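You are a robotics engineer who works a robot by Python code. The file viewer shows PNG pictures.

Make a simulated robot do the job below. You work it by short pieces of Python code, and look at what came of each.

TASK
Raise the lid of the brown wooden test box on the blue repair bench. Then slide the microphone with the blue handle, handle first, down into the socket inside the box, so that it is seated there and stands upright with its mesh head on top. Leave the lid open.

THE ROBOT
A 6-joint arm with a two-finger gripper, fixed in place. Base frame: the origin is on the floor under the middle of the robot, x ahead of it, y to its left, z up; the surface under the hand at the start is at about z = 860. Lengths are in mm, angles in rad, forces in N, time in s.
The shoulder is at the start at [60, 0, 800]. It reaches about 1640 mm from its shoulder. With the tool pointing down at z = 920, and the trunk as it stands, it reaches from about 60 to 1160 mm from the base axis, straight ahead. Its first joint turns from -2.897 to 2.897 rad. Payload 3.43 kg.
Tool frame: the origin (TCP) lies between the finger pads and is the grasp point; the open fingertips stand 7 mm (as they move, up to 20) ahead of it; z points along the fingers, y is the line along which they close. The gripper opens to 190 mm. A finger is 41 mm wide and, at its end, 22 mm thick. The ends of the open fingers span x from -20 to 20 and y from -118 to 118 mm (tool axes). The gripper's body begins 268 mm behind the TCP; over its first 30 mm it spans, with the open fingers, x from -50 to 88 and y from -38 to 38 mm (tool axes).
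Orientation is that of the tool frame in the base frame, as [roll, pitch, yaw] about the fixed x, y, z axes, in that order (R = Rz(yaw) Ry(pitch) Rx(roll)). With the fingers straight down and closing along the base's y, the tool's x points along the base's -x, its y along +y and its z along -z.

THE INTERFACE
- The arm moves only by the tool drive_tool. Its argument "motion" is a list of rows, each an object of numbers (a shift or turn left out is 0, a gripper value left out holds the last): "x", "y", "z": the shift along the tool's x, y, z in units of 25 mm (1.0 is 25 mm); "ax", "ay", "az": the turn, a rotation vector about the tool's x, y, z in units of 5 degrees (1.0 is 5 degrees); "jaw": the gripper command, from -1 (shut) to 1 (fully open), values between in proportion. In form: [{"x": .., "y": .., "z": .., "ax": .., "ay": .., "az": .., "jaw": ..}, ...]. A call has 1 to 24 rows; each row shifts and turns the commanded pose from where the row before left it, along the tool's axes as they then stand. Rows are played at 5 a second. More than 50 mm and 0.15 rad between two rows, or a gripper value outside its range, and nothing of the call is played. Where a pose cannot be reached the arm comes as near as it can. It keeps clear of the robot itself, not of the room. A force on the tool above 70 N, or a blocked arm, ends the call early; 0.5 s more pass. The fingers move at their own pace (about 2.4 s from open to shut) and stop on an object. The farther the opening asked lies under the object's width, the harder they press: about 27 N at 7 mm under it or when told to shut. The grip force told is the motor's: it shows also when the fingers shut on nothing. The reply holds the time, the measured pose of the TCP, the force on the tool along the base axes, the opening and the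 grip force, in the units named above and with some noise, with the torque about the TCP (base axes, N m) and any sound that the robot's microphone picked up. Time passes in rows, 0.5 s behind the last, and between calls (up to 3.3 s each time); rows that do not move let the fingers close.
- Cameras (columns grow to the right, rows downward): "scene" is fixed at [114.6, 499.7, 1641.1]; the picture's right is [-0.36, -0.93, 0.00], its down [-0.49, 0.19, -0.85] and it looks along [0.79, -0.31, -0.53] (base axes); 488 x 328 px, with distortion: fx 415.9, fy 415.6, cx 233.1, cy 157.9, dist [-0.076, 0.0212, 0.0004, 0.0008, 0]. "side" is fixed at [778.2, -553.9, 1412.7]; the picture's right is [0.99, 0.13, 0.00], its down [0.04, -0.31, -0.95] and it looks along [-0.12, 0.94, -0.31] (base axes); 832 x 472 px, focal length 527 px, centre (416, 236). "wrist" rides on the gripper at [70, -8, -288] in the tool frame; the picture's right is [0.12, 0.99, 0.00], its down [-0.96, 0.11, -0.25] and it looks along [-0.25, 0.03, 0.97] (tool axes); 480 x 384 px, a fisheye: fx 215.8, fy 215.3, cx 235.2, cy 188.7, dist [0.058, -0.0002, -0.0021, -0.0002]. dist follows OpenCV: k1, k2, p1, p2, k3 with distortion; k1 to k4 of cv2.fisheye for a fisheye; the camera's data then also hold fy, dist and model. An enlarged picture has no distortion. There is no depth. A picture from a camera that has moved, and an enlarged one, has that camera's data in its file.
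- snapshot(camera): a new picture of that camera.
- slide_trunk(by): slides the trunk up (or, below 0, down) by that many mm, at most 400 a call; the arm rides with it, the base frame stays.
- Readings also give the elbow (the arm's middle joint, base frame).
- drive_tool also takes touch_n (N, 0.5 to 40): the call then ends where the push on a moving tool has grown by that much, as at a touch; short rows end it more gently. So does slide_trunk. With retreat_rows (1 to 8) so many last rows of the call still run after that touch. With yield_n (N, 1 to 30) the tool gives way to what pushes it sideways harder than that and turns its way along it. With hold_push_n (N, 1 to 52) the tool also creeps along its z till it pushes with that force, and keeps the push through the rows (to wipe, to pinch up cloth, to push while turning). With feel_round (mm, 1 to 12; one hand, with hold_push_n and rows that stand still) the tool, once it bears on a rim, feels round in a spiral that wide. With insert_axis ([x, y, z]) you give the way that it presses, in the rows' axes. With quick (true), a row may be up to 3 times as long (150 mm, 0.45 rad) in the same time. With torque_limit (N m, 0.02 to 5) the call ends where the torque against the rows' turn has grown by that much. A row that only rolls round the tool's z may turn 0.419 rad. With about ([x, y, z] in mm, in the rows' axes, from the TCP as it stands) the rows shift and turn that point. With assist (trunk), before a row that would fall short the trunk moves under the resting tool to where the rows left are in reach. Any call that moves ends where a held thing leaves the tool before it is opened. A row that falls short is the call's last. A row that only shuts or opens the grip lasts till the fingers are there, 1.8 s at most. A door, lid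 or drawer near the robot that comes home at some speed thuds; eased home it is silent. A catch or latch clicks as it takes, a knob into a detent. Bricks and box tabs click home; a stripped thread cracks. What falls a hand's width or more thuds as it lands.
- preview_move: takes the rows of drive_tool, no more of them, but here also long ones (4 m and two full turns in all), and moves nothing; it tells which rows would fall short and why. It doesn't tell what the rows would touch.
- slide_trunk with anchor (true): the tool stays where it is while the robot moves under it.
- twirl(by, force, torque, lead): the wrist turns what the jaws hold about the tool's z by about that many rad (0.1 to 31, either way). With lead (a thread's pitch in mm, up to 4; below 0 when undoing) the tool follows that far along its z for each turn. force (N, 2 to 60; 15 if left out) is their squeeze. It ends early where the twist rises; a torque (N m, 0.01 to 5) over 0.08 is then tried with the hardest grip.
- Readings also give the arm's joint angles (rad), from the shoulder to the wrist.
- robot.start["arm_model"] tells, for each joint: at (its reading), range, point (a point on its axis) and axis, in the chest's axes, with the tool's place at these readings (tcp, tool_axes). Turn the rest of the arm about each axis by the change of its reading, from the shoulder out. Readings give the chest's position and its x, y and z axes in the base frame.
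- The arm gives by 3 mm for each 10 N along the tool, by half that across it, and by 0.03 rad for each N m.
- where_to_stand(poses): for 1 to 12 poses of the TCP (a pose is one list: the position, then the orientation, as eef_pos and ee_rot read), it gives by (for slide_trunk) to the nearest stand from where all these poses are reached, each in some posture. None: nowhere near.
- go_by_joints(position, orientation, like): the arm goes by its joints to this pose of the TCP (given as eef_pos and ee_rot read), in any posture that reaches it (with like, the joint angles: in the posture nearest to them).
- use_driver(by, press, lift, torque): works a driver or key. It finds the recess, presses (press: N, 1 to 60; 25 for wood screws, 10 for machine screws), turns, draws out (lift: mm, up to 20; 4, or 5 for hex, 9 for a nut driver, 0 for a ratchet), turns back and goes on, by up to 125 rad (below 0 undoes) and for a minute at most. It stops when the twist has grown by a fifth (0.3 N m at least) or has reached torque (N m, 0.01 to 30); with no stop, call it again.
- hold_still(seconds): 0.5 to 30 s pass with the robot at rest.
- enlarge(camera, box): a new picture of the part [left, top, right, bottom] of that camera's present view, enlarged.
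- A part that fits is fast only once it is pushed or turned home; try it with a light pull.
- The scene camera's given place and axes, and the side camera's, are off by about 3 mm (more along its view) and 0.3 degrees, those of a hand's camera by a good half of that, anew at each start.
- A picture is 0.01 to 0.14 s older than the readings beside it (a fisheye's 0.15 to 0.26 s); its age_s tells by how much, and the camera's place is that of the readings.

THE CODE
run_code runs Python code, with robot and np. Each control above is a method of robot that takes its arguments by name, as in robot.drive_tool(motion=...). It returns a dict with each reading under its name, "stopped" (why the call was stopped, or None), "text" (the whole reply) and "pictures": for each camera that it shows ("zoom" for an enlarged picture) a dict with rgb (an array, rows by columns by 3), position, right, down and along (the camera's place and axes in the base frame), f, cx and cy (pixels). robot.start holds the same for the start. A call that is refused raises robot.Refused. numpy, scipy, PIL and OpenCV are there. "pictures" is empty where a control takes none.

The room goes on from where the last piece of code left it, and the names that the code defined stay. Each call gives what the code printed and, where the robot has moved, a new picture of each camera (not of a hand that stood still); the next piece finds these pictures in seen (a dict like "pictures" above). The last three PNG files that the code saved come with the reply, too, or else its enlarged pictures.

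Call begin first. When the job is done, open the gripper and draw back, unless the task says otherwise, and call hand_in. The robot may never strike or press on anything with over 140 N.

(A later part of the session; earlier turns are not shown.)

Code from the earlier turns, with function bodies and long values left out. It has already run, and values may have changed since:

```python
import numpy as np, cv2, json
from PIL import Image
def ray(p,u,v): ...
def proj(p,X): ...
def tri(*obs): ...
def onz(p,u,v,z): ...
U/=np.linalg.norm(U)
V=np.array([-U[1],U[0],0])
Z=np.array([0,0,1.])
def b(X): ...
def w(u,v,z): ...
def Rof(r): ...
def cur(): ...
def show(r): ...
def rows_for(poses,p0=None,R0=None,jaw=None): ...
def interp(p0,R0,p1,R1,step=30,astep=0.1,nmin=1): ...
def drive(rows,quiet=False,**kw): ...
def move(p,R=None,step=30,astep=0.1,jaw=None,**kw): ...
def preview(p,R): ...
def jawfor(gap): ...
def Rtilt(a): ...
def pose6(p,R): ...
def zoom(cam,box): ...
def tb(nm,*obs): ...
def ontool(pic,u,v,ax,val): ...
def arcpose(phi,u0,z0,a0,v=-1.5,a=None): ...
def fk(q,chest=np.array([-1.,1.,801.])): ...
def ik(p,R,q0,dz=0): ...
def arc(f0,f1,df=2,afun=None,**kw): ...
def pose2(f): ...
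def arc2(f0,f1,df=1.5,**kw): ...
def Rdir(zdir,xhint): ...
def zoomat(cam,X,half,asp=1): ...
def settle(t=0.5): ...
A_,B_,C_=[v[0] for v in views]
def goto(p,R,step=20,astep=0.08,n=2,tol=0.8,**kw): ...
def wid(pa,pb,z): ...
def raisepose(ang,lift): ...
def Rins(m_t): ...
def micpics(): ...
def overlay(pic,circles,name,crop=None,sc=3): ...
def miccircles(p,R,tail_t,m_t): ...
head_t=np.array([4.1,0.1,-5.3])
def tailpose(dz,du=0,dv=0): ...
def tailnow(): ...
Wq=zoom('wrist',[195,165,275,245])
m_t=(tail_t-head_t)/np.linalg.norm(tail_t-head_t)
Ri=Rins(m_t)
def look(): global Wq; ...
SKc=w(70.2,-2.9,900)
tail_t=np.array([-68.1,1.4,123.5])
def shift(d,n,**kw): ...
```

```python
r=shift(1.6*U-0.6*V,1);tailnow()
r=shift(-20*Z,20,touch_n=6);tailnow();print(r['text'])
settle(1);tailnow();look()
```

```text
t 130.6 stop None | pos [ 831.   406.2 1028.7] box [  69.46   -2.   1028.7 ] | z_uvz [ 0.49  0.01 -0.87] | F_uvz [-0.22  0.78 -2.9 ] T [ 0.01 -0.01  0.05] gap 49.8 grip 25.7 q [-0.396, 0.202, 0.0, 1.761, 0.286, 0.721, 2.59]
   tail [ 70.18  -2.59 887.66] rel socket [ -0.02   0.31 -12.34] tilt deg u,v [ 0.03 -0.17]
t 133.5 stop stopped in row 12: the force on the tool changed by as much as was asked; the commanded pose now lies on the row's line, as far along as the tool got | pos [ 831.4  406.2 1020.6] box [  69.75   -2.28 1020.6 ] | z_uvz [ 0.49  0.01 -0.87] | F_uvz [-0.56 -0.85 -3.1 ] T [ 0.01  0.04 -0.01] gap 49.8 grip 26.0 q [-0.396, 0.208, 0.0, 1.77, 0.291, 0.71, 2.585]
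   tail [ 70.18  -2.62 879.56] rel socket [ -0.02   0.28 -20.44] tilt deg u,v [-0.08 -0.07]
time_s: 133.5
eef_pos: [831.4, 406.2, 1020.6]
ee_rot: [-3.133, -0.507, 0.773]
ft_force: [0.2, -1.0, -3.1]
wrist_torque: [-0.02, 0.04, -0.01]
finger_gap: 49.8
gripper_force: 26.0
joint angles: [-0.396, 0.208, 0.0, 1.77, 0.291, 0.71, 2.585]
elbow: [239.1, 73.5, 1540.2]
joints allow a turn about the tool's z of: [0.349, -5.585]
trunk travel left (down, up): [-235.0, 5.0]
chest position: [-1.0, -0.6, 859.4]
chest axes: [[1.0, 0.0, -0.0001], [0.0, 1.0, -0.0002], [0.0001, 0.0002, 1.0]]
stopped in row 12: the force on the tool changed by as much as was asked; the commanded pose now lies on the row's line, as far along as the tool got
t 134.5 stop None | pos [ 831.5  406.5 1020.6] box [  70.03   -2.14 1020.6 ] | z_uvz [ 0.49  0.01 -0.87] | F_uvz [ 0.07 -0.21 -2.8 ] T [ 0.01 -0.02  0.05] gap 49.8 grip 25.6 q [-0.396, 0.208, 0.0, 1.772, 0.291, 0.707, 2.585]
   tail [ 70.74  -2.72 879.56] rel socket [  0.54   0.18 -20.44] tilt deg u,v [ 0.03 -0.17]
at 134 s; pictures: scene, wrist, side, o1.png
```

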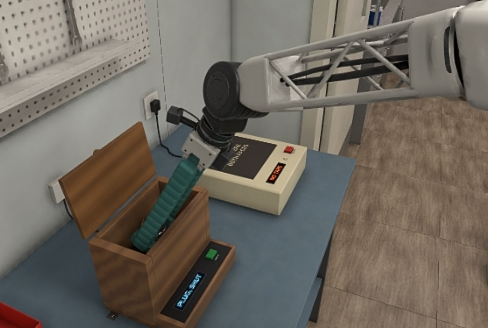

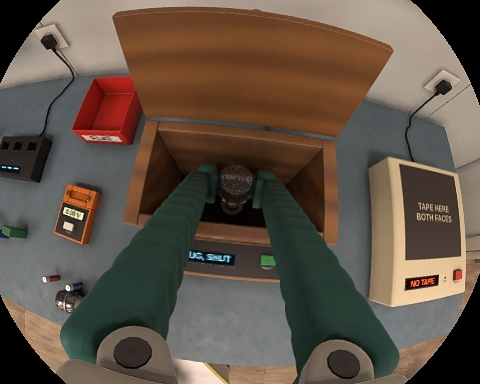

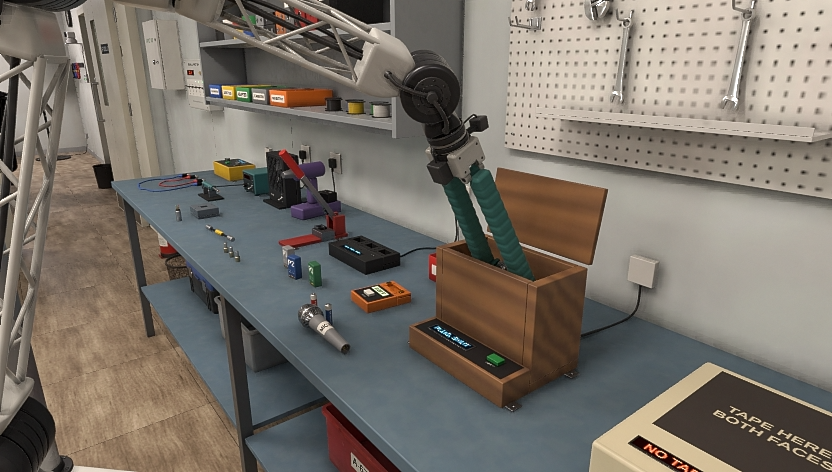

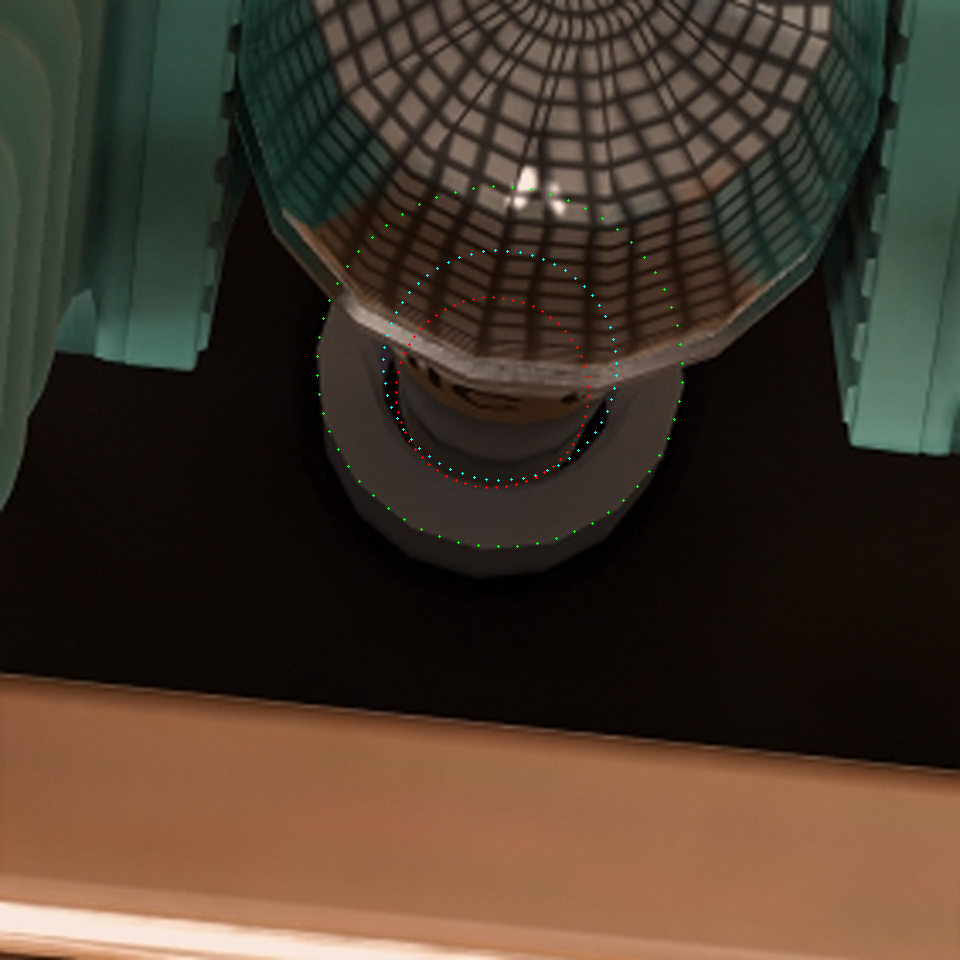

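```python
for i in range(10):
    r=shift(-1*Z,1);T=tailnow()
    if r['stopped'] or r['ft_force'][2]>14: break
look()
```

```text
t 135.1 stop None | pos [ 831.5  406.6 1020.5] box [  70.1    -2.06 1020.5 ] | z_uvz [ 0.49  0.01 -0.87] | F_uvz [-0.42 -0.    0.  ] T [-0.01 -0.   -0.01] gap 49.8 grip 25.7 q [-0.396, 0.208, 0.0, 1.772, 0.291, 0.707, 2.585]
   tail [ 70.81  -2.65 879.46] rel socket [  0.61   0.25 -20.54] tilt deg u,v [ 0.03 -0.17]
t 135.8 stop None | pos [ 831.2  406.5 1020.5] box [  69.81   -1.93 1020.5 ] | z_uvz [ 0.49  0.   -0.87] | F_uvz [-0.43  0.7   5.5 ] T [-0.01 -0.01  0.02] gap 49.8 grip 25.9 q [-0.396, 0.206, 0.0, 1.773, 0.293, 0.703, 2.583]
   tail [ 70.95  -2.64 879.47] rel socket [  0.75   0.26 -20.53] tilt deg u,v [ 0.2  -0.23]
t 136.5 stop None | pos [ 831.3  406.5 1020.5] box [  69.89   -2.   1020.5 ] | z_uvz [ 0.49  0.   -0.87] | F_uvz [-0.42 -0.71  5.1 ] T [-0.04 -0.03 -0.02] gap 49.8 grip 25.8 q [-0.396, 0.206, 0.0, 1.773, 0.293, 0.703, 2.583]
   tail [ 71.02  -2.71 879.47] rel socket [  0.82   0.19 -20.53] tilt deg u,v [ 0.2  -0.23]
t 137.2 stop None | pos [ 831.   406.3 1020.5] box [  69.53   -1.93 1020.5 ] | z_uvz [ 0.49  0.   -0.87] | F_uvz [-0.77 -0.79  5.8 ] T [ 0.   -0.06  0.02] gap 49.8 grip 26.4 q [-0.396, 0.206, 0.0, 1.775, 0.293, 0.702, 2.581]
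   tail [ 70.81  -2.64 879.47] rel socket [  0.61   0.26 -20.53] tilt deg u,v [ 0.26 -0.23]
t 137.9 stop None | pos [ 830.2  407.3 1020.3] box [  69.66   -0.65 1020.3 ] | z_uvz [ 0.49  0.01 -0.87] | F_uvz [-0.56 -0.15  9.8 ] T [ 0.   -0.08  0.03] gap 49.8 grip 25.6 q [-0.396, 0.204, 0.0, 1.778, 0.295, 0.698, 2.58]
   tail [ 71.08  -0.99 879.27] rel socket [  0.88   1.91 -20.73] tilt deg u,v [ 0.32 -0.07]
t 138.6 stop None | pos [ 830.5  407.  1020.3] box [  69.66   -1.08 1020.3 ] | z_uvz [ 0.49  0.01 -0.87] | F_uvz [-1.    0.98 12.5 ] T [ 0.09 -0.03  0.  ] gap 49.8 grip 26.0 q [-0.394, 0.206, 0.0, 1.777, 0.3, 0.702, 2.576]
   tail [ 71.09  -1.3  879.27] rel socket [  0.89   1.6  -20.73] tilt deg u,v [ 0.32 -0.02]
t 139.3 stop None | pos [ 830.7  406.8 1020.3] box [  69.67   -1.36 1020.3 ] | z_uvz [ 0.49  0.01 -0.87] | F_uvz [-1.01  1.55 13.2 ] T [ 0.11 -0.04 -0.03] gap 49.8 grip 25.9 q [-0.393, 0.206, 0.0, 1.775, 0.302, 0.702, 2.574]
   tail [ 71.23  -1.46 879.27] rel socket [  1.03   1.44 -20.73] tilt deg u,v [0.37 0.02]
t 140.0 stop None | pos [ 831.   406.4 1019.6] box [  69.6    -1.86 1019.6 ] | z_uvz [ 0.49  0.01 -0.87] | F_uvz [-0.44  1.69 15.4 ] T [ 0.05 -0.09  0.01] gap 49.8 grip 25.6 q [-0.393, 0.204, 0.0, 1.78, 0.302, 0.696, 2.573]
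   tail [ 71.17  -2.08 878.57] rel socket [  0.97   0.82 -21.43] tilt deg u,v [ 0.37 -0.03]
at 140 s; pictures: scene, wrist, side, o1.png
```

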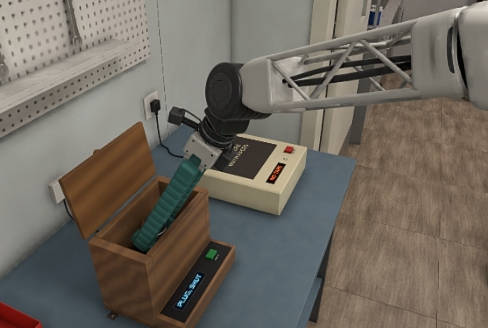

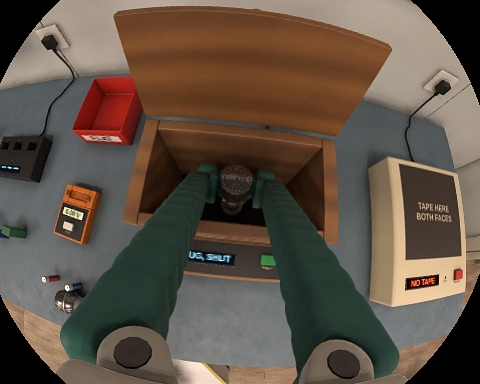

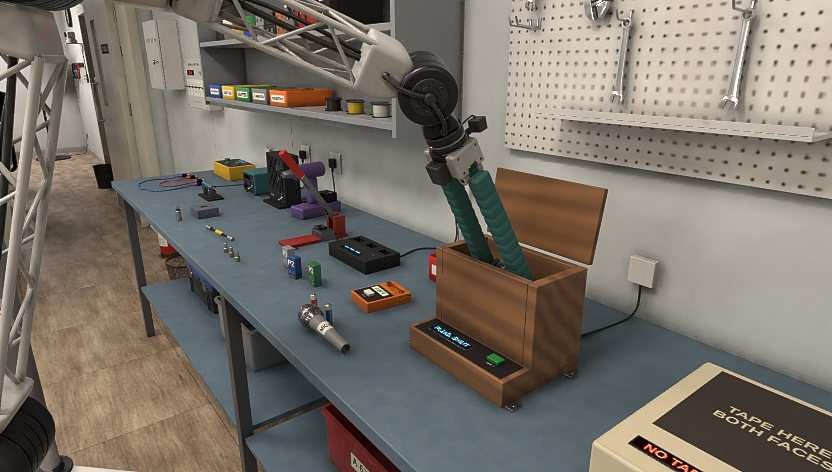

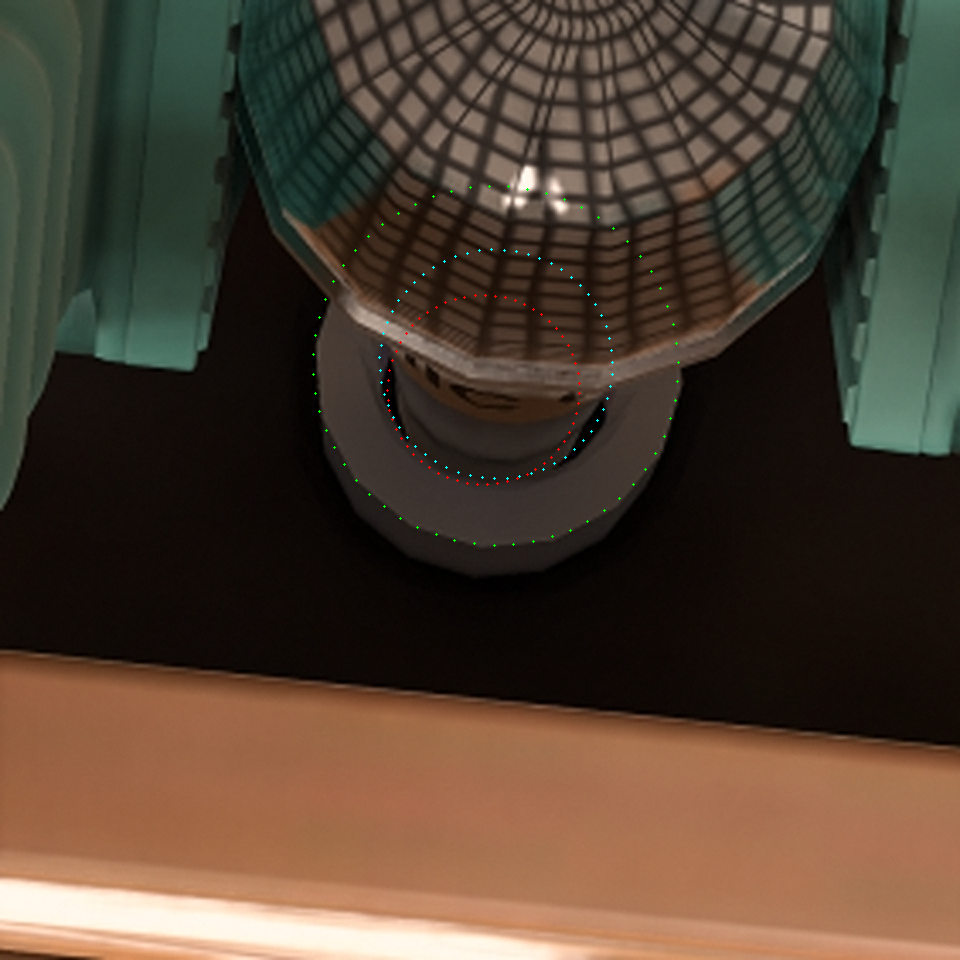

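```python
def bright(pic,g=0.5):
    q=dict(pic);q['rgb']=(255*(pic['rgb']/255.)**g).astype(np.uint8);return q
for nm,pic in (('o1.png',B_),('o2.png',C_)):
    c=onz(pic,*( (238.3,261) if pic is B_ else (241.5,260)),900)
    overlay(bright(pic),[(c,Z,13.5,(0,255,255)),(c-24*Z,Z,13.5,(255,0,0)),(c-24*Z,Z,21,(255,0,0)),(c-21*Z,Z,8.3,(0,255,0))],nm,[140,150,340,380],4)
r=settle(1);print(r['text'])
D=zoom('side',[410,300,530,380]);Image.fromarray(D['rgb']).save('o3.png')
```

```text
t 141.0 stop None | pos [ 831.   406.4 1019.6] box [  69.6    -1.86 1019.6 ] | z_uvz [ 0.49  0.01 -0.87] | F_uvz [-1.21  0.48 16.5 ] T [ 0.03 -0.06 -0.01] gap 49.8 grip 25.1 q [-0.394, 0.204, 0.0, 1.78, 0.3, 0.696, 2.574]
time_s: 141.0
eef_pos: [831.0, 406.4, 1019.6]
ee_rot: [-3.134, -0.515, 0.772]
ft_force: [-1.2, -0.5, 16.5]
mean force: [-0.86, 0.16, 15.71]
wrist_torque: [0.06, -0.02, -0.01]
finger_gap: 49.8
gripper_force: 25.1
joint angles: [-0.394, 0.204, 0.0, 1.78, 0.3, 0.696, 2.574]
elbow: [237.9, 73.6, 1541.2]
trunk travel left (down, up): [-235.0, 5.0]
chest position: [-1.4, -0.8, 859.5]
chest axes: [[1.0, 0.0, 0.0004], [0.0, 1.0, 0.0001], [-0.0004, -0.0001, 1.0]]
at 141 s; pictures: scene, wrist, side, o1.png, o2.png, o3.png
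```

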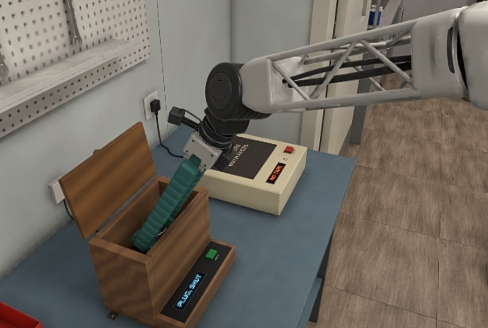

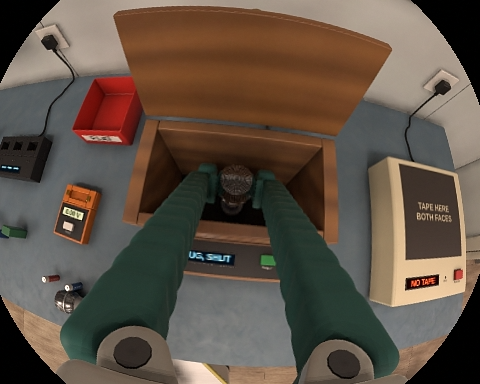

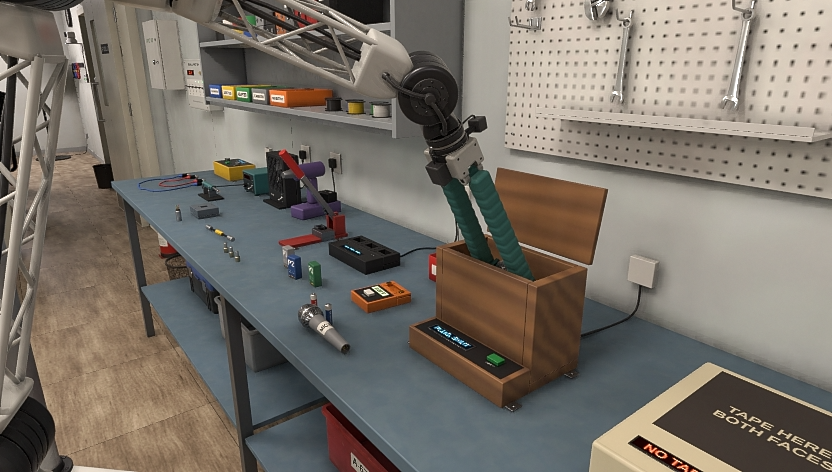

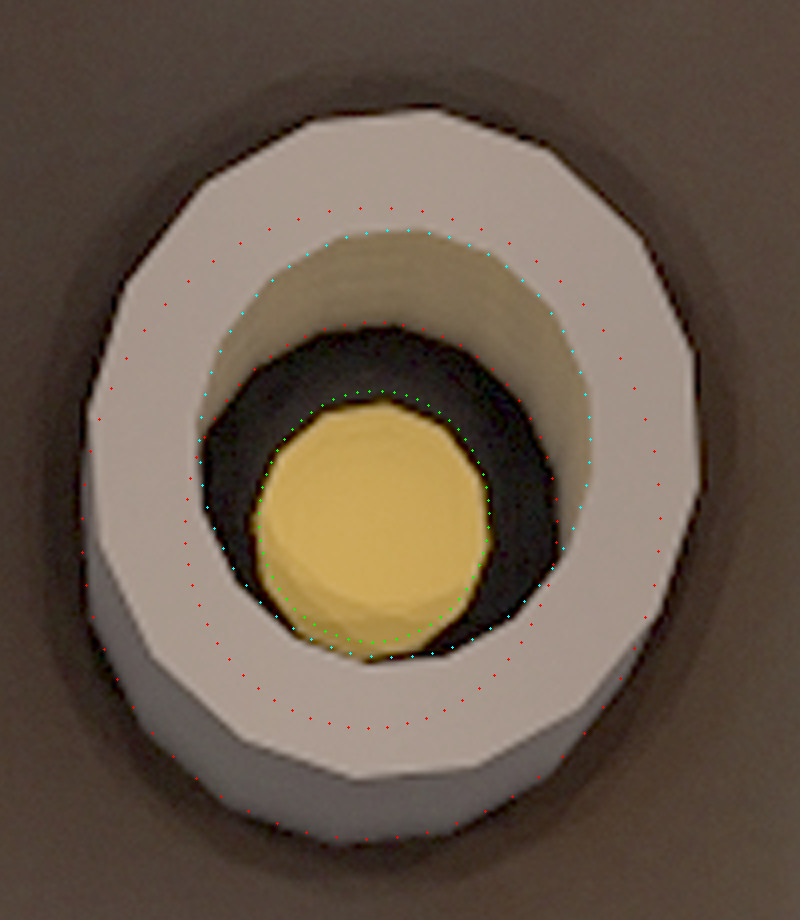

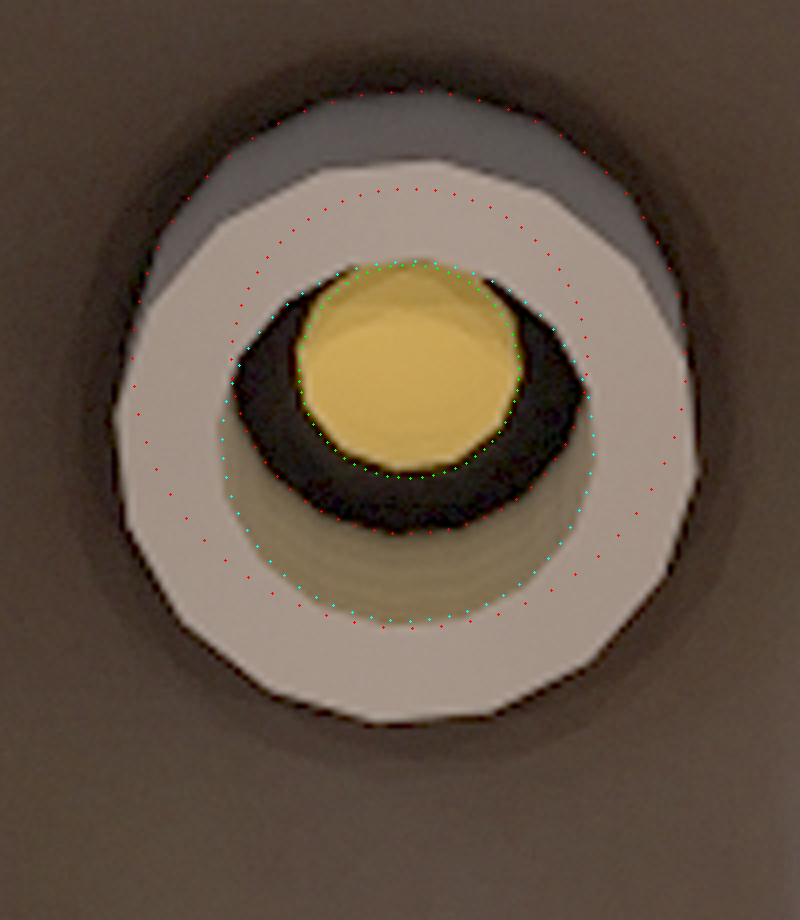

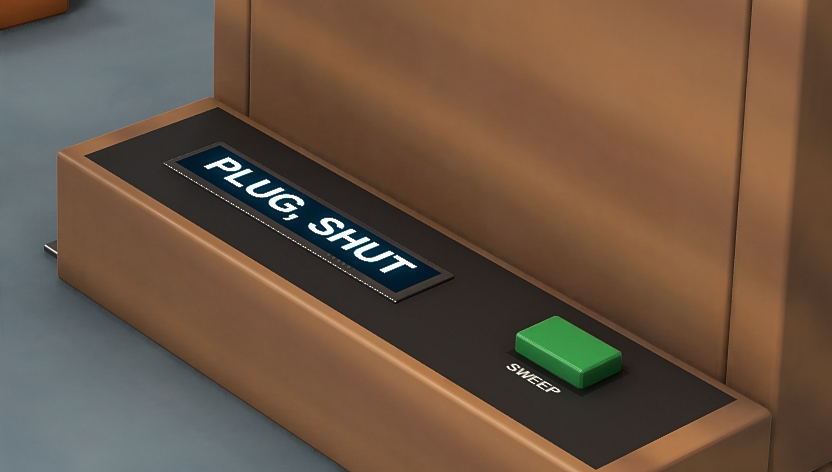

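```python
r=shift(7*Z,4);tailnow()
for i in range(4):
    r=shift(1.5*Z,1)
    if r['ft_force'][2]<-8: print('held');break
else:
    r=shift(17*Z,8,touch_n=5);tailnow()
    r=shift(12*V,4,touch_n=3);tailnow()
    for i in range(16):
        r=shift(-1*Z,1);tailnow()
        if r['ft_force'][2]>3: break
    look()
```

```text
t 142.3 stop None | pos [ 832.5  405.4 1020.8] box [  69.97   -3.62 1020.8 ] | z_uvz [ 0.49  0.01 -0.87] | F_uvz [-0.64  0.35  1.  ] T [ 0.06 -0.02 -0.05] gap 49.8 grip 25.9 q [-0.393, 0.208, 0.0, 1.77, 0.297, 0.71, 2.58]
   tail [ 70.83  -3.59 879.76] rel socket [  0.63  -0.69 -20.24] tilt deg u,v [0.09 0.08]
t 143.0 stop None | pos [ 832.5  405.5 1020.8] box [  70.04   -3.55 1020.8 ] | z_uvz [ 0.49  0.01 -0.87] | F_uvz [-0.29  0.42 -3.  ] T [0.18 0.04 0.07] gap 49.8 grip 25.5 q [-0.394, 0.208, 0.0, 1.77, 0.291, 0.709, 2.583]
t 143.7 stop None | pos [ 833.3  406.  1022.4] box [  70.96   -3.75 1022.4 ] | z_uvz [ 0.49  0.   -0.87] | F_uvz [-1.27 -0.44 -3.2 ] T [ 0.01  0.06 -0.01] gap 49.8 grip 26.2 q [-0.396, 0.208, 0.0, 1.766, 0.288, 0.714, 2.587]
t 144.4 stop None | pos [ 832.7  406.6 1023.9] box [  70.96   -2.9  1023.9 ] | z_uvz [ 0.49  0.   -0.87] | F_uvz [ 0.35  0.22 -2.6 ] T [ 0.   -0.04  0.03] gap 49.8 grip 25.6 q [-0.396, 0.208, 0.0, 1.765, 0.288, 0.716, 2.588]
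t 145.1 stop None | pos [ 833.3  405.7 1025.1] box [  70.75   -3.97 1025.1 ] | z_uvz [ 0.49  0.01 -0.87] | F_uvz [ 0.2   0.78 -3.7 ] T [ 0.01  0.01 -0.02] gap 49.8 grip 26.2 q [-0.394, 0.206, 0.0, 1.765, 0.29, 0.716, 2.587]
t 147.3 stop None | pos [ 831.2  405.8 1043.6] box [  69.32   -2.43 1043.6 ] | z_uvz [ 0.49  0.   -0.87] | F_uvz [-0.49 -0.36 -3.2 ] T [-0.02 -0.01 -0.03] gap 49.8 grip 25.6 q [-0.396, 0.197, 0.0, 1.738, 0.279, 0.747, 2.602]
   tail [ 70.18  -3.01 902.57] rel socket [-0.02 -0.11  2.57] tilt deg u,v [ 0.09 -0.17]
t 148.6 stop stopped in row 4: the force on the tool changed by as much as was asked; the commanded pose now lies on the row's line, as far along as the tool got | pos [ 828.5  408.7 1041.4] box [  69.43    1.54 1041.4 ] | z_uvz [ 0.49 -0.   -0.87] | F_uvz [-0.77 -0.93 -2.9 ] T [-0.22  0.1   0.05] gap 49.8 grip 25.8 q [-0.405, 0.195, 0.0, 1.742, 0.265, 0.744, 2.618]
   tail [ 69.86   0.21 900.37] rel socket [-0.34  3.11  0.37] tilt deg u,v [-0.09 -0.47]
t 149.5 stop None | pos [ 828.8  410.6 1042. ] box [  70.97    2.68 1042.  ] | z_uvz [ 0.49  0.   -0.87] | F_uvz [ 1.08 -1.47 -3.6 ] T [-0.35 -0.04  0.01] gap 49.8 grip 26.2 q [-0.405, 0.195, 0.0, 1.744, 0.265, 0.74, 2.62]
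   tail [ 71.68   1.48 900.97] rel socket [1.48 4.38 0.97] tilt deg u,v [ 0.03 -0.42]
t 150.1 stop None | pos [ 828.6  409.1 1039.2] box [  69.78    1.75 1039.2 ] | z_uvz [ 0.49 -0.   -0.87] | F_uvz [ 0.03 -3.25 -2.8 ] T [-0.43 -0.08  0.01] gap 49.8 grip 26.0 q [-0.405, 0.195, 0.0, 1.749, 0.265, 0.733, 2.618]
   tail [ 70.77   0.42 898.17] rel socket [ 0.57  3.32 -1.83] tilt deg u,v [ 0.14 -0.48]
t 150.8 stop None | pos [ 828.8  409.1 1039.2] box [  69.92    1.61 1039.2 ] | z_uvz [ 0.49 -0.   -0.87] | F_uvz [-0.17 -4.32 -1.6 ] T [-0.44 -0.08  0.02] gap 49.8 grip 26.3 q [-0.405, 0.195, 0.0, 1.747, 0.267, 0.735, 2.618]
   tail [ 70.77   0.41 898.17] rel socket [ 0.57  3.31 -1.83] tilt deg u,v [ 0.09 -0.42]
t 151.5 stop None | pos [ 829.9  409.2 1038.8] box [  70.78    0.91 1038.8 ] | z_uvz [ 0.49  0.01 -0.87] | F_uvz [-0.2  -1.35 -2.9 ] T [-0.3   0.03 -0.01] gap 49.8 grip 26.1 q [-0.403, 0.199, 0.0, 1.745, 0.269, 0.738, 2.616]
   tail [ 71.49   0.32 897.76] rel socket [ 1.29  3.22 -2.24] tilt deg u,v [ 0.03 -0.17]
t 152.2 stop None | pos [ 829.9  409.2 1037.6] box [  70.78    0.91 1037.6 ] | z_uvz [ 0.49  0.   -0.87] | F_uvz [ 1.59 -3.94 -3.7 ] T [-0.34 -0.06  0.03] gap 49.8 grip 25.9 q [-0.405, 0.197, 0.0, 1.749, 0.269, 0.733, 2.616]
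   tail [ 71.77   0.08 896.57] rel socket [ 1.57  2.98 -3.43] tilt deg u,v [ 0.14 -0.27]
t 153.0 stop None | pos [ 829.5  409.5 1035.6] box [  70.7     1.41 1035.6 ] | z_uvz [ 0.49 -0.   -0.87] | F_uvz [-0.19 -2.34 -2.5 ] T [-0.42  0.07 -0.01] gap 49.8 grip 25.5 q [-0.407, 0.199, 0.0, 1.752, 0.264, 0.73, 2.62]
   tail [ 71.27  -0.19 894.57] rel socket [ 1.07  2.71 -5.43] tilt deg u,v [-0.03 -0.58]
t 153.6 stop None | pos [ 829.8  409.3 1035.6] box [  70.77    1.05 1035.6 ] | z_uvz [ 0.49  0.   -0.87] | F_uvz [ 1.15 -2.25 -2.6 ] T [-0.35 -0.    0.06] gap 49.8 grip 26.0 q [-0.405, 0.199, 0.0, 1.751, 0.269, 0.731, 2.616]
   tail [ 71.35  -0.03 894.57] rel socket [ 1.15  2.87 -5.43] tilt deg u,v [-0.03 -0.37]
t 154.4 stop None | pos [ 829.8  409.7 1033.4] box [  71.05    1.34 1033.4 ] | z_uvz [ 0.49  0.   -0.87] | F_uvz [-0.47 -2.9  -2.5 ] T [-0.33  0.07  0.03] gap 49.8 grip 26.3 q [-0.403, 0.201, 0.0, 1.752, 0.274, 0.731, 2.611]
   tail [ 71.49   0.51 892.36] rel socket [ 1.29  3.41 -7.64] tilt deg u,v [-0.08 -0.27]
t 155.0 stop None | pos [ 829.1  409.6 1032.5] box [  70.48    1.76 1032.5 ] | z_uvz [ 0.49  0.   -0.87] | F_uvz [ 0.65 -1.05 -3.  ] T [-0.22 -0.15  0.01] gap 49.8 grip 25.9 q [-0.401, 0.199, 0.0, 1.756, 0.279, 0.726, 2.604]
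   tail [ 71.2    1.17 891.46] rel socket [ 1.    4.07 -8.54] tilt deg u,v [ 0.03 -0.17]
t 155.7 stop None | pos [ 829.4  408.7 1032.3] box [  70.07    0.91 1032.3 ] | z_uvz [ 0.49  0.   -0.87] | F_uvz [-0.4  -2.27 -1.9 ] T [-0.3  -0.06 -0.01] gap 49.8 grip 25.9 q [-0.403, 0.201, 0.0, 1.756, 0.274, 0.724, 2.609]
   tail [ 70.78   0.19 891.27] rel socket [ 0.58  3.09 -8.73] tilt deg u,v [ 0.03 -0.22]
t 156.4 stop None | pos [ 828.6  409.2 1031.1] box [  69.85    1.82 1031.1 ] | z_uvz [ 0.49  0.01 -0.87] | F_uvz [ 1.29 -1.68 -2.3 ] T [-0.26 -0.15 -0.01] gap 49.8 grip 25.5 q [-0.401, 0.199, 0.0, 1.761, 0.279, 0.719, 2.604]
   tail [ 70.85   1.23 890.07] rel socket [ 0.65  4.13 -9.93] tilt deg u,v [ 0.15 -0.17]
t 157.1 stop None | pos [ 829.4  410.1 1031. ] box [  71.05    1.91 1031.  ] | z_uvz [ 0.49  0.   -0.87] | F_uvz [ 0.32 -3.25 -1.9 ] T [-0.38 -0.06  0.  ] gap 49.8 grip 26.2 q [-0.403, 0.199, 0.0, 1.761, 0.274, 0.719, 2.609]
   tail [ 71.9    0.95 889.97] rel socket [  1.7    3.85 -10.03] tilt deg u,v [ 0.09 -0.32]
t 157.9 stop None | pos [ 829.3  408.9 1027.9] box [  70.14    1.12 1027.9 ] | z_uvz [ 0.49  0.   -0.87] | F_uvz [-0.62 -1.92 -2.7 ] T [-0.35 -0.04  0.  ] gap 49.8 grip 26.2 q [-0.403, 0.201, 0.0, 1.763, 0.276, 0.717, 2.608]
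   tail [ 70.99   0.16 886.87] rel socket [  0.79   3.06 -13.13] tilt deg u,v [ 0.09 -0.33]
t 158.6 stop None | pos [ 829.3  408.6 1027.3] box [  69.93    0.9  1027.3 ] | z_uvz [ 0.49 -0.   -0.87] | F_uvz [ 1.23 -3.31 -2.4 ] T [-0.36 -0.05 -0.02] gap 49.8 grip 26.1 q [-0.405, 0.201, 0.0, 1.765, 0.272, 0.716, 2.609]
   tail [ 70.78  -0.3  886.27] rel socket [  0.58   2.6  -13.73] tilt deg u,v [ 0.09 -0.43]
t 159.3 stop None | pos [ 829.3  409.4 1026.2] box [  70.49    1.48 1026.2 ] | z_uvz [ 0.48  0.   -0.88] | F_uvz [ 0.09 -1.91 -2.4 ] T [-0.28  0.03  0.03] gap 49.8 grip 25.9 q [-0.403, 0.204, 0.0, 1.761, 0.276, 0.719, 2.606]
   tail [ 70.78   0.64 885.16] rel socket [  0.58   3.54 -14.84] tilt deg u,v [-0.14 -0.27]
t 160.0 stop None | pos [ 829.1  408.5 1026.7] box [  69.71    0.97 1026.7 ] | z_uvz [ 0.49  0.   -0.87] | F_uvz [ 0.66 -2.33 -2.8 ] T [-0.27 -0.1  -0.01] gap 49.8 grip 25.5 q [-0.401, 0.201, 0.0, 1.768, 0.283, 0.712, 2.599]
   tail [ 70.85   0.26 885.67] rel socket [  0.65   3.16 -14.33] tilt deg u,v [ 0.2  -0.23]
at 160 s; pictures: scene, wrist, side, o1.png
```

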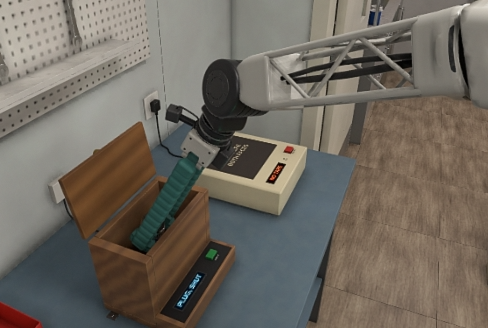

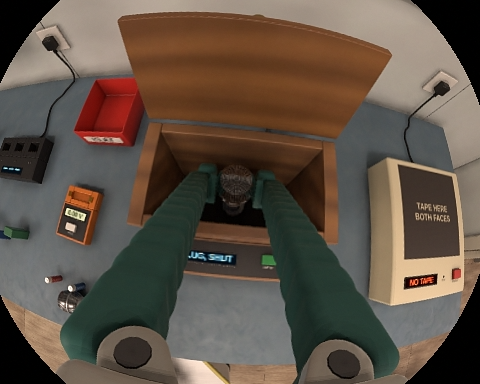

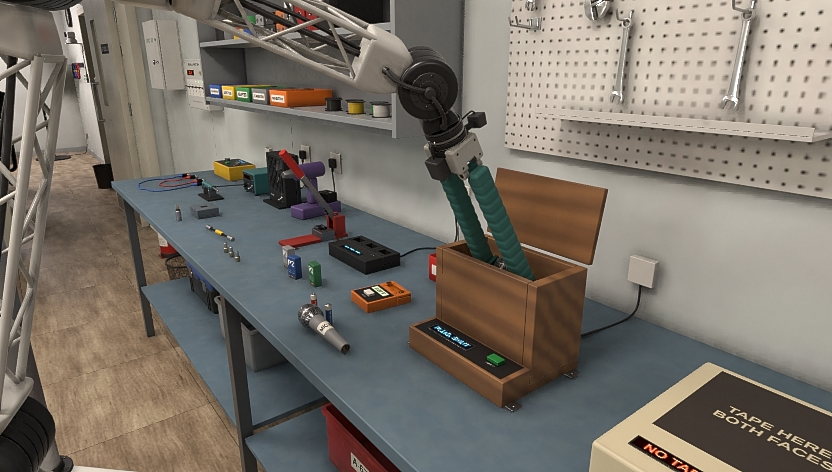

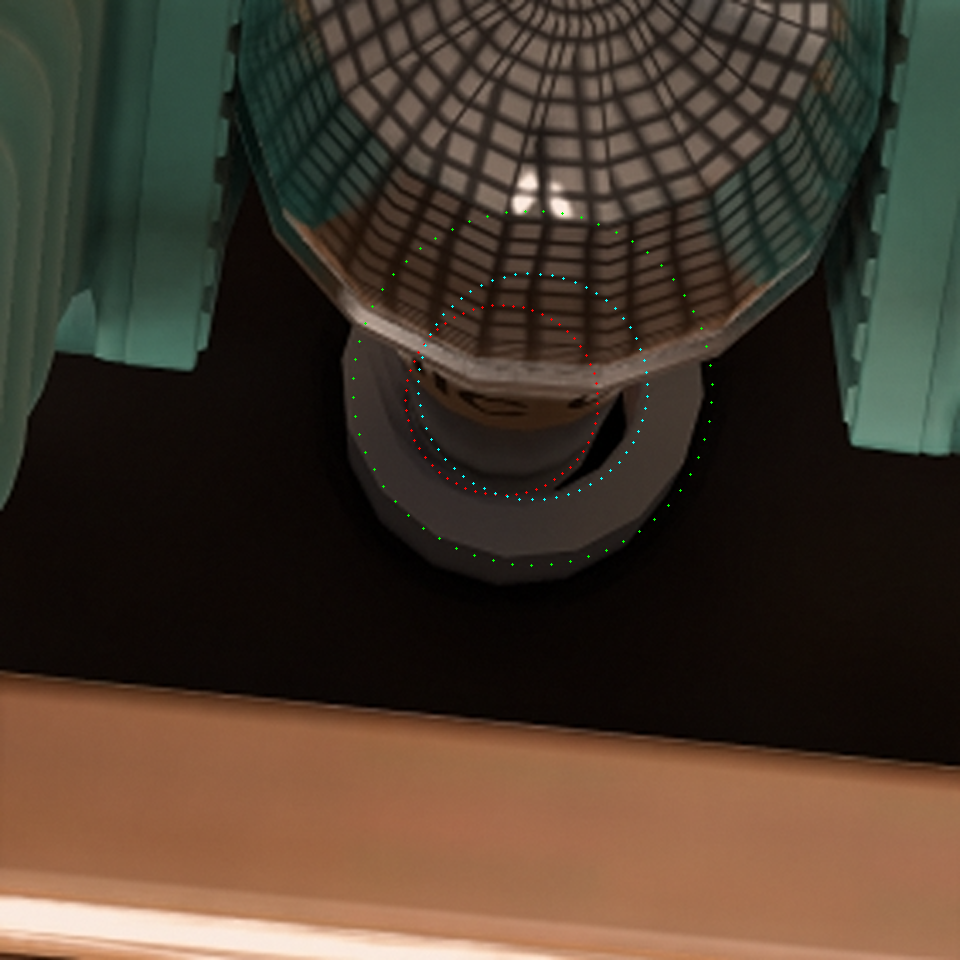

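```python
r=shift(-5*V,2);tailnow()
r=shift(27*Z,10,touch_n=6);tailnow()
if cur()[0][2]>1050:
    r=shift(12*V,4,touch_n=3);tailnow()
    if not r['stopped']:
        for i in range(14):
            r=shift(-1*Z,1,quiet=True);print(r['eef_pos'][2],r['ft_force'])
            if r['ft_force'][2]>3: break
tailnow();look()
```

```text
t 161.0 stop None | pos [ 832.2  405.5 1025.3] box [  69.83   -3.34 1025.3 ] | z_uvz [ 0.49  0.01 -0.87] | F_uvz [-0.79  1.34 -2.  ] T [-0.01  0.08 -0.06] gap 49.8 grip 26.3 q [-0.394, 0.204, 0.0, 1.765, 0.29, 0.717, 2.59]
   tail [ 70.69  -3.56 884.26] rel socket [  0.49  -0.66 -15.74] tilt deg u,v [ 0.09 -0.02]
t 163.7 stop None | pos [ 831.6  404.8 1052.5] box [  68.91   -3.42 1052.5 ] | z_uvz [ 0.49  0.01 -0.87] | F_uvz [ 0.28  0.   -2.2 ] T [-0.06  0.01  0.02] gap 49.8 grip 25.6 q [-0.394, 0.194, 0.0, 1.724, 0.274, 0.766, 2.609]
   tail [ 69.49  -3.64 911.46] rel socket [-0.71 -0.74 11.46] tilt deg u,v [-0.03 -0.02]
t 165.1 stop None | pos [ 823.8  413.7 1053. ] box [  69.57    8.4  1053.  ] | z_uvz [ 0.49  0.01 -0.87] | F_uvz [ 0.28  0.29 -2.1 ] T [ 0.04 -0.01  0.04] gap 49.8 grip 25.8 q [-0.41, 0.188, 0.0, 1.73, 0.264, 0.763, 2.632]
   tail [ 70.15   8.18 911.96] rel socket [-0.05 11.08 11.96] tilt deg u,v [-0.03 -0.02]
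1051.3 [-0.4, -0.7, -3.5]
1050.7 [0.0, -0.1, -3.4]
1049.1 [0.0, 0.4, -2.8]
1048.8 [-0.7, 0.3, -2.9]
1047.3 [0.0, 0.4, -3.2]
1045.5 [-0.1, 0.4, -2.9]
1045.7 [0.8, 0.2, -2.8]
1045.0 [-0.5, -0.5, 0.8]
1045.0 [-0.5, -0.1, 0.5]
1045.0 [0.3, -0.2, 6.3]
   tail [ 70.49   8.67 903.96] rel socket [ 0.29 11.57  3.96] tilt deg u,v [ 0.09 -0.02]
at 172 s; pictures: scene, wrist, side, o1.png
```

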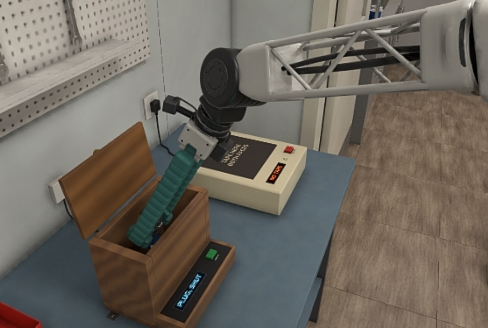

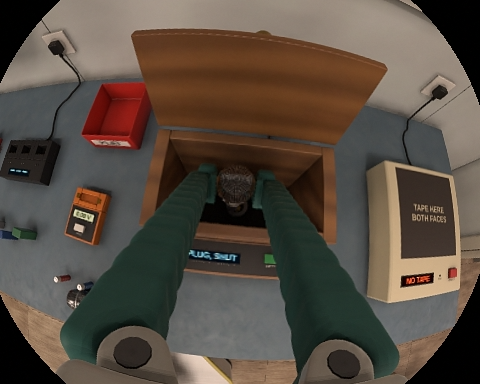

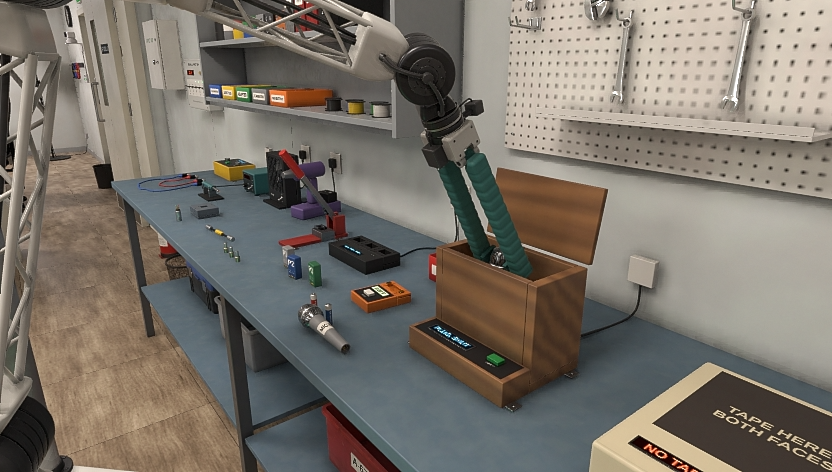

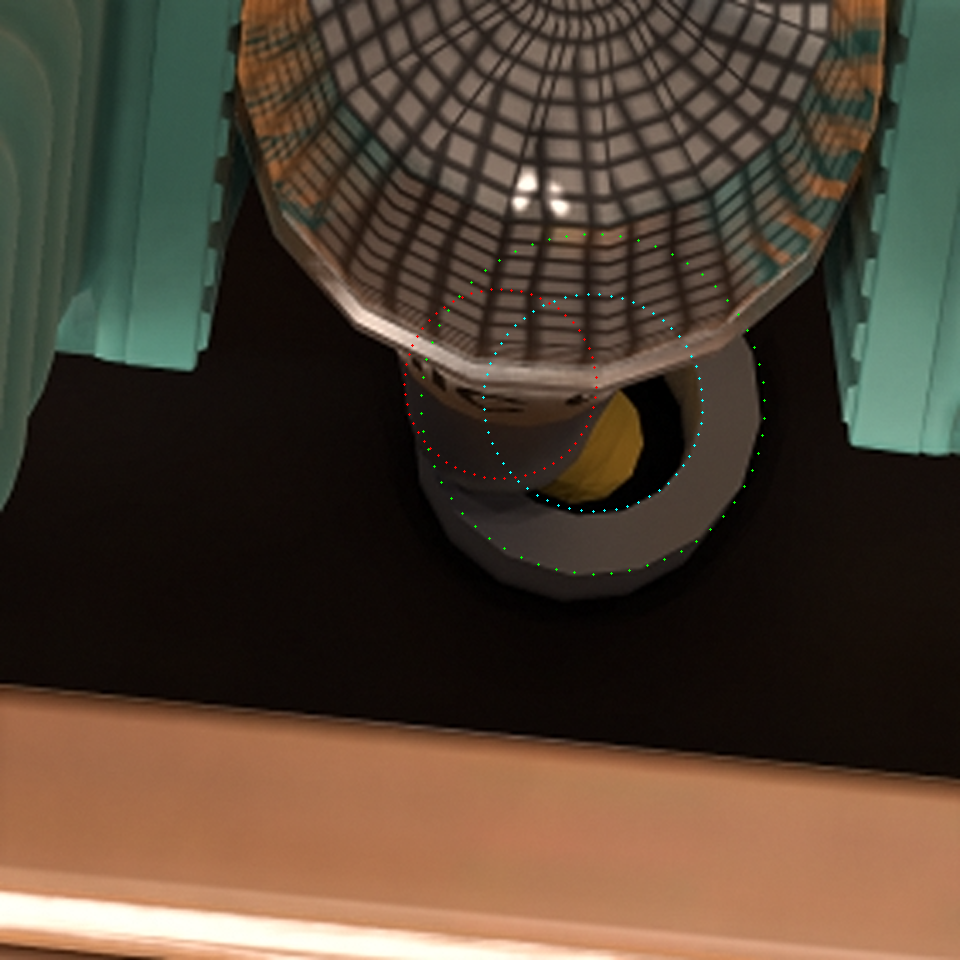

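```python
r=shift(10*Z,4);T=tailnow()
d=SKc-T;d[2]=0;d=d+0.6*U
r=shift(d,4,touch_n=3);T=tailnow()
d=SKc+0.6*U-T;d[2]=0
if np.linalg.norm(d)>1: r=shift(d*0.7,1);tailnow()
r=shift(-36*Z,22,touch_n=6);tailnow()
look()
```

```text
t 173.6 stop None | pos [ 823.9  413.3 1054.2] box [  69.36    8.04 1054.2 ] | z_uvz [ 0.49  0.01 -0.87] | F_uvz [-1.06 -0.36 -2.9 ] T [-0.01 -0.04  0.  ] gap 49.8 grip 25.7 q [-0.41, 0.188, 0.0, 1.73, 0.264, 0.763, 2.63]
   tail [ 69.94   7.82 913.16] rel socket [-0.26 10.72 13.16] tilt deg u,v [-0.03 -0.02]
t 175.0 stop None | pos [ 832.2  407.8 1052.9] box [  71.44   -1.7  1052.9 ] | z_uvz [ 0.49  0.01 -0.87] | F_uvz [-0.99  0.27 -3.2 ] T [ 0.   -0.01 -0.02] gap 49.8 grip 25.3 q [-0.396, 0.195, 0.0, 1.723, 0.272, 0.768, 2.613]
   tail [ 72.01  -1.92 911.86] rel socket [ 1.81  0.98 11.86] tilt deg u,v [-0.03 -0.02]
t 175.7 stop None | pos [ 832.7  406.5 1053.2] box [  70.89   -2.98 1053.2 ] | z_uvz [ 0.49  0.01 -0.87] | F_uvz [-0.77 -0.5  -2.7 ] T [-0.01 -0.05  0.01] gap 49.8 grip 25.6 q [-0.394, 0.195, 0.0, 1.723, 0.272, 0.768, 2.613]
   tail [ 71.46  -3.19 912.16] rel socket [ 1.26 -0.29 12.16] tilt deg u,v [-0.03 -0.02]
t 180.9 stop stopped in row 23: the force on the tool changed by as much as was asked; the commanded pose now lies on the row's line, as far along as the tool got | pos [ 829.7  405.7 1020.3] box [  68.18   -1.45 1020.3 ] | z_uvz [ 0.49  0.01 -0.87] | F_uvz [ 1.2   0.51 -2.  ] T [ 0.   -0.03 -0.01] gap 49.8 grip 25.7 q [-0.396, 0.206, 0.0, 1.772, 0.29, 0.71, 2.588]
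   tail [ 68.76  -1.66 879.26] rel socket [ -1.44   1.24 -20.74] tilt deg u,v [-0.03 -0.02]
at 181 s; pictures: scene, wrist, side, o1.png
```

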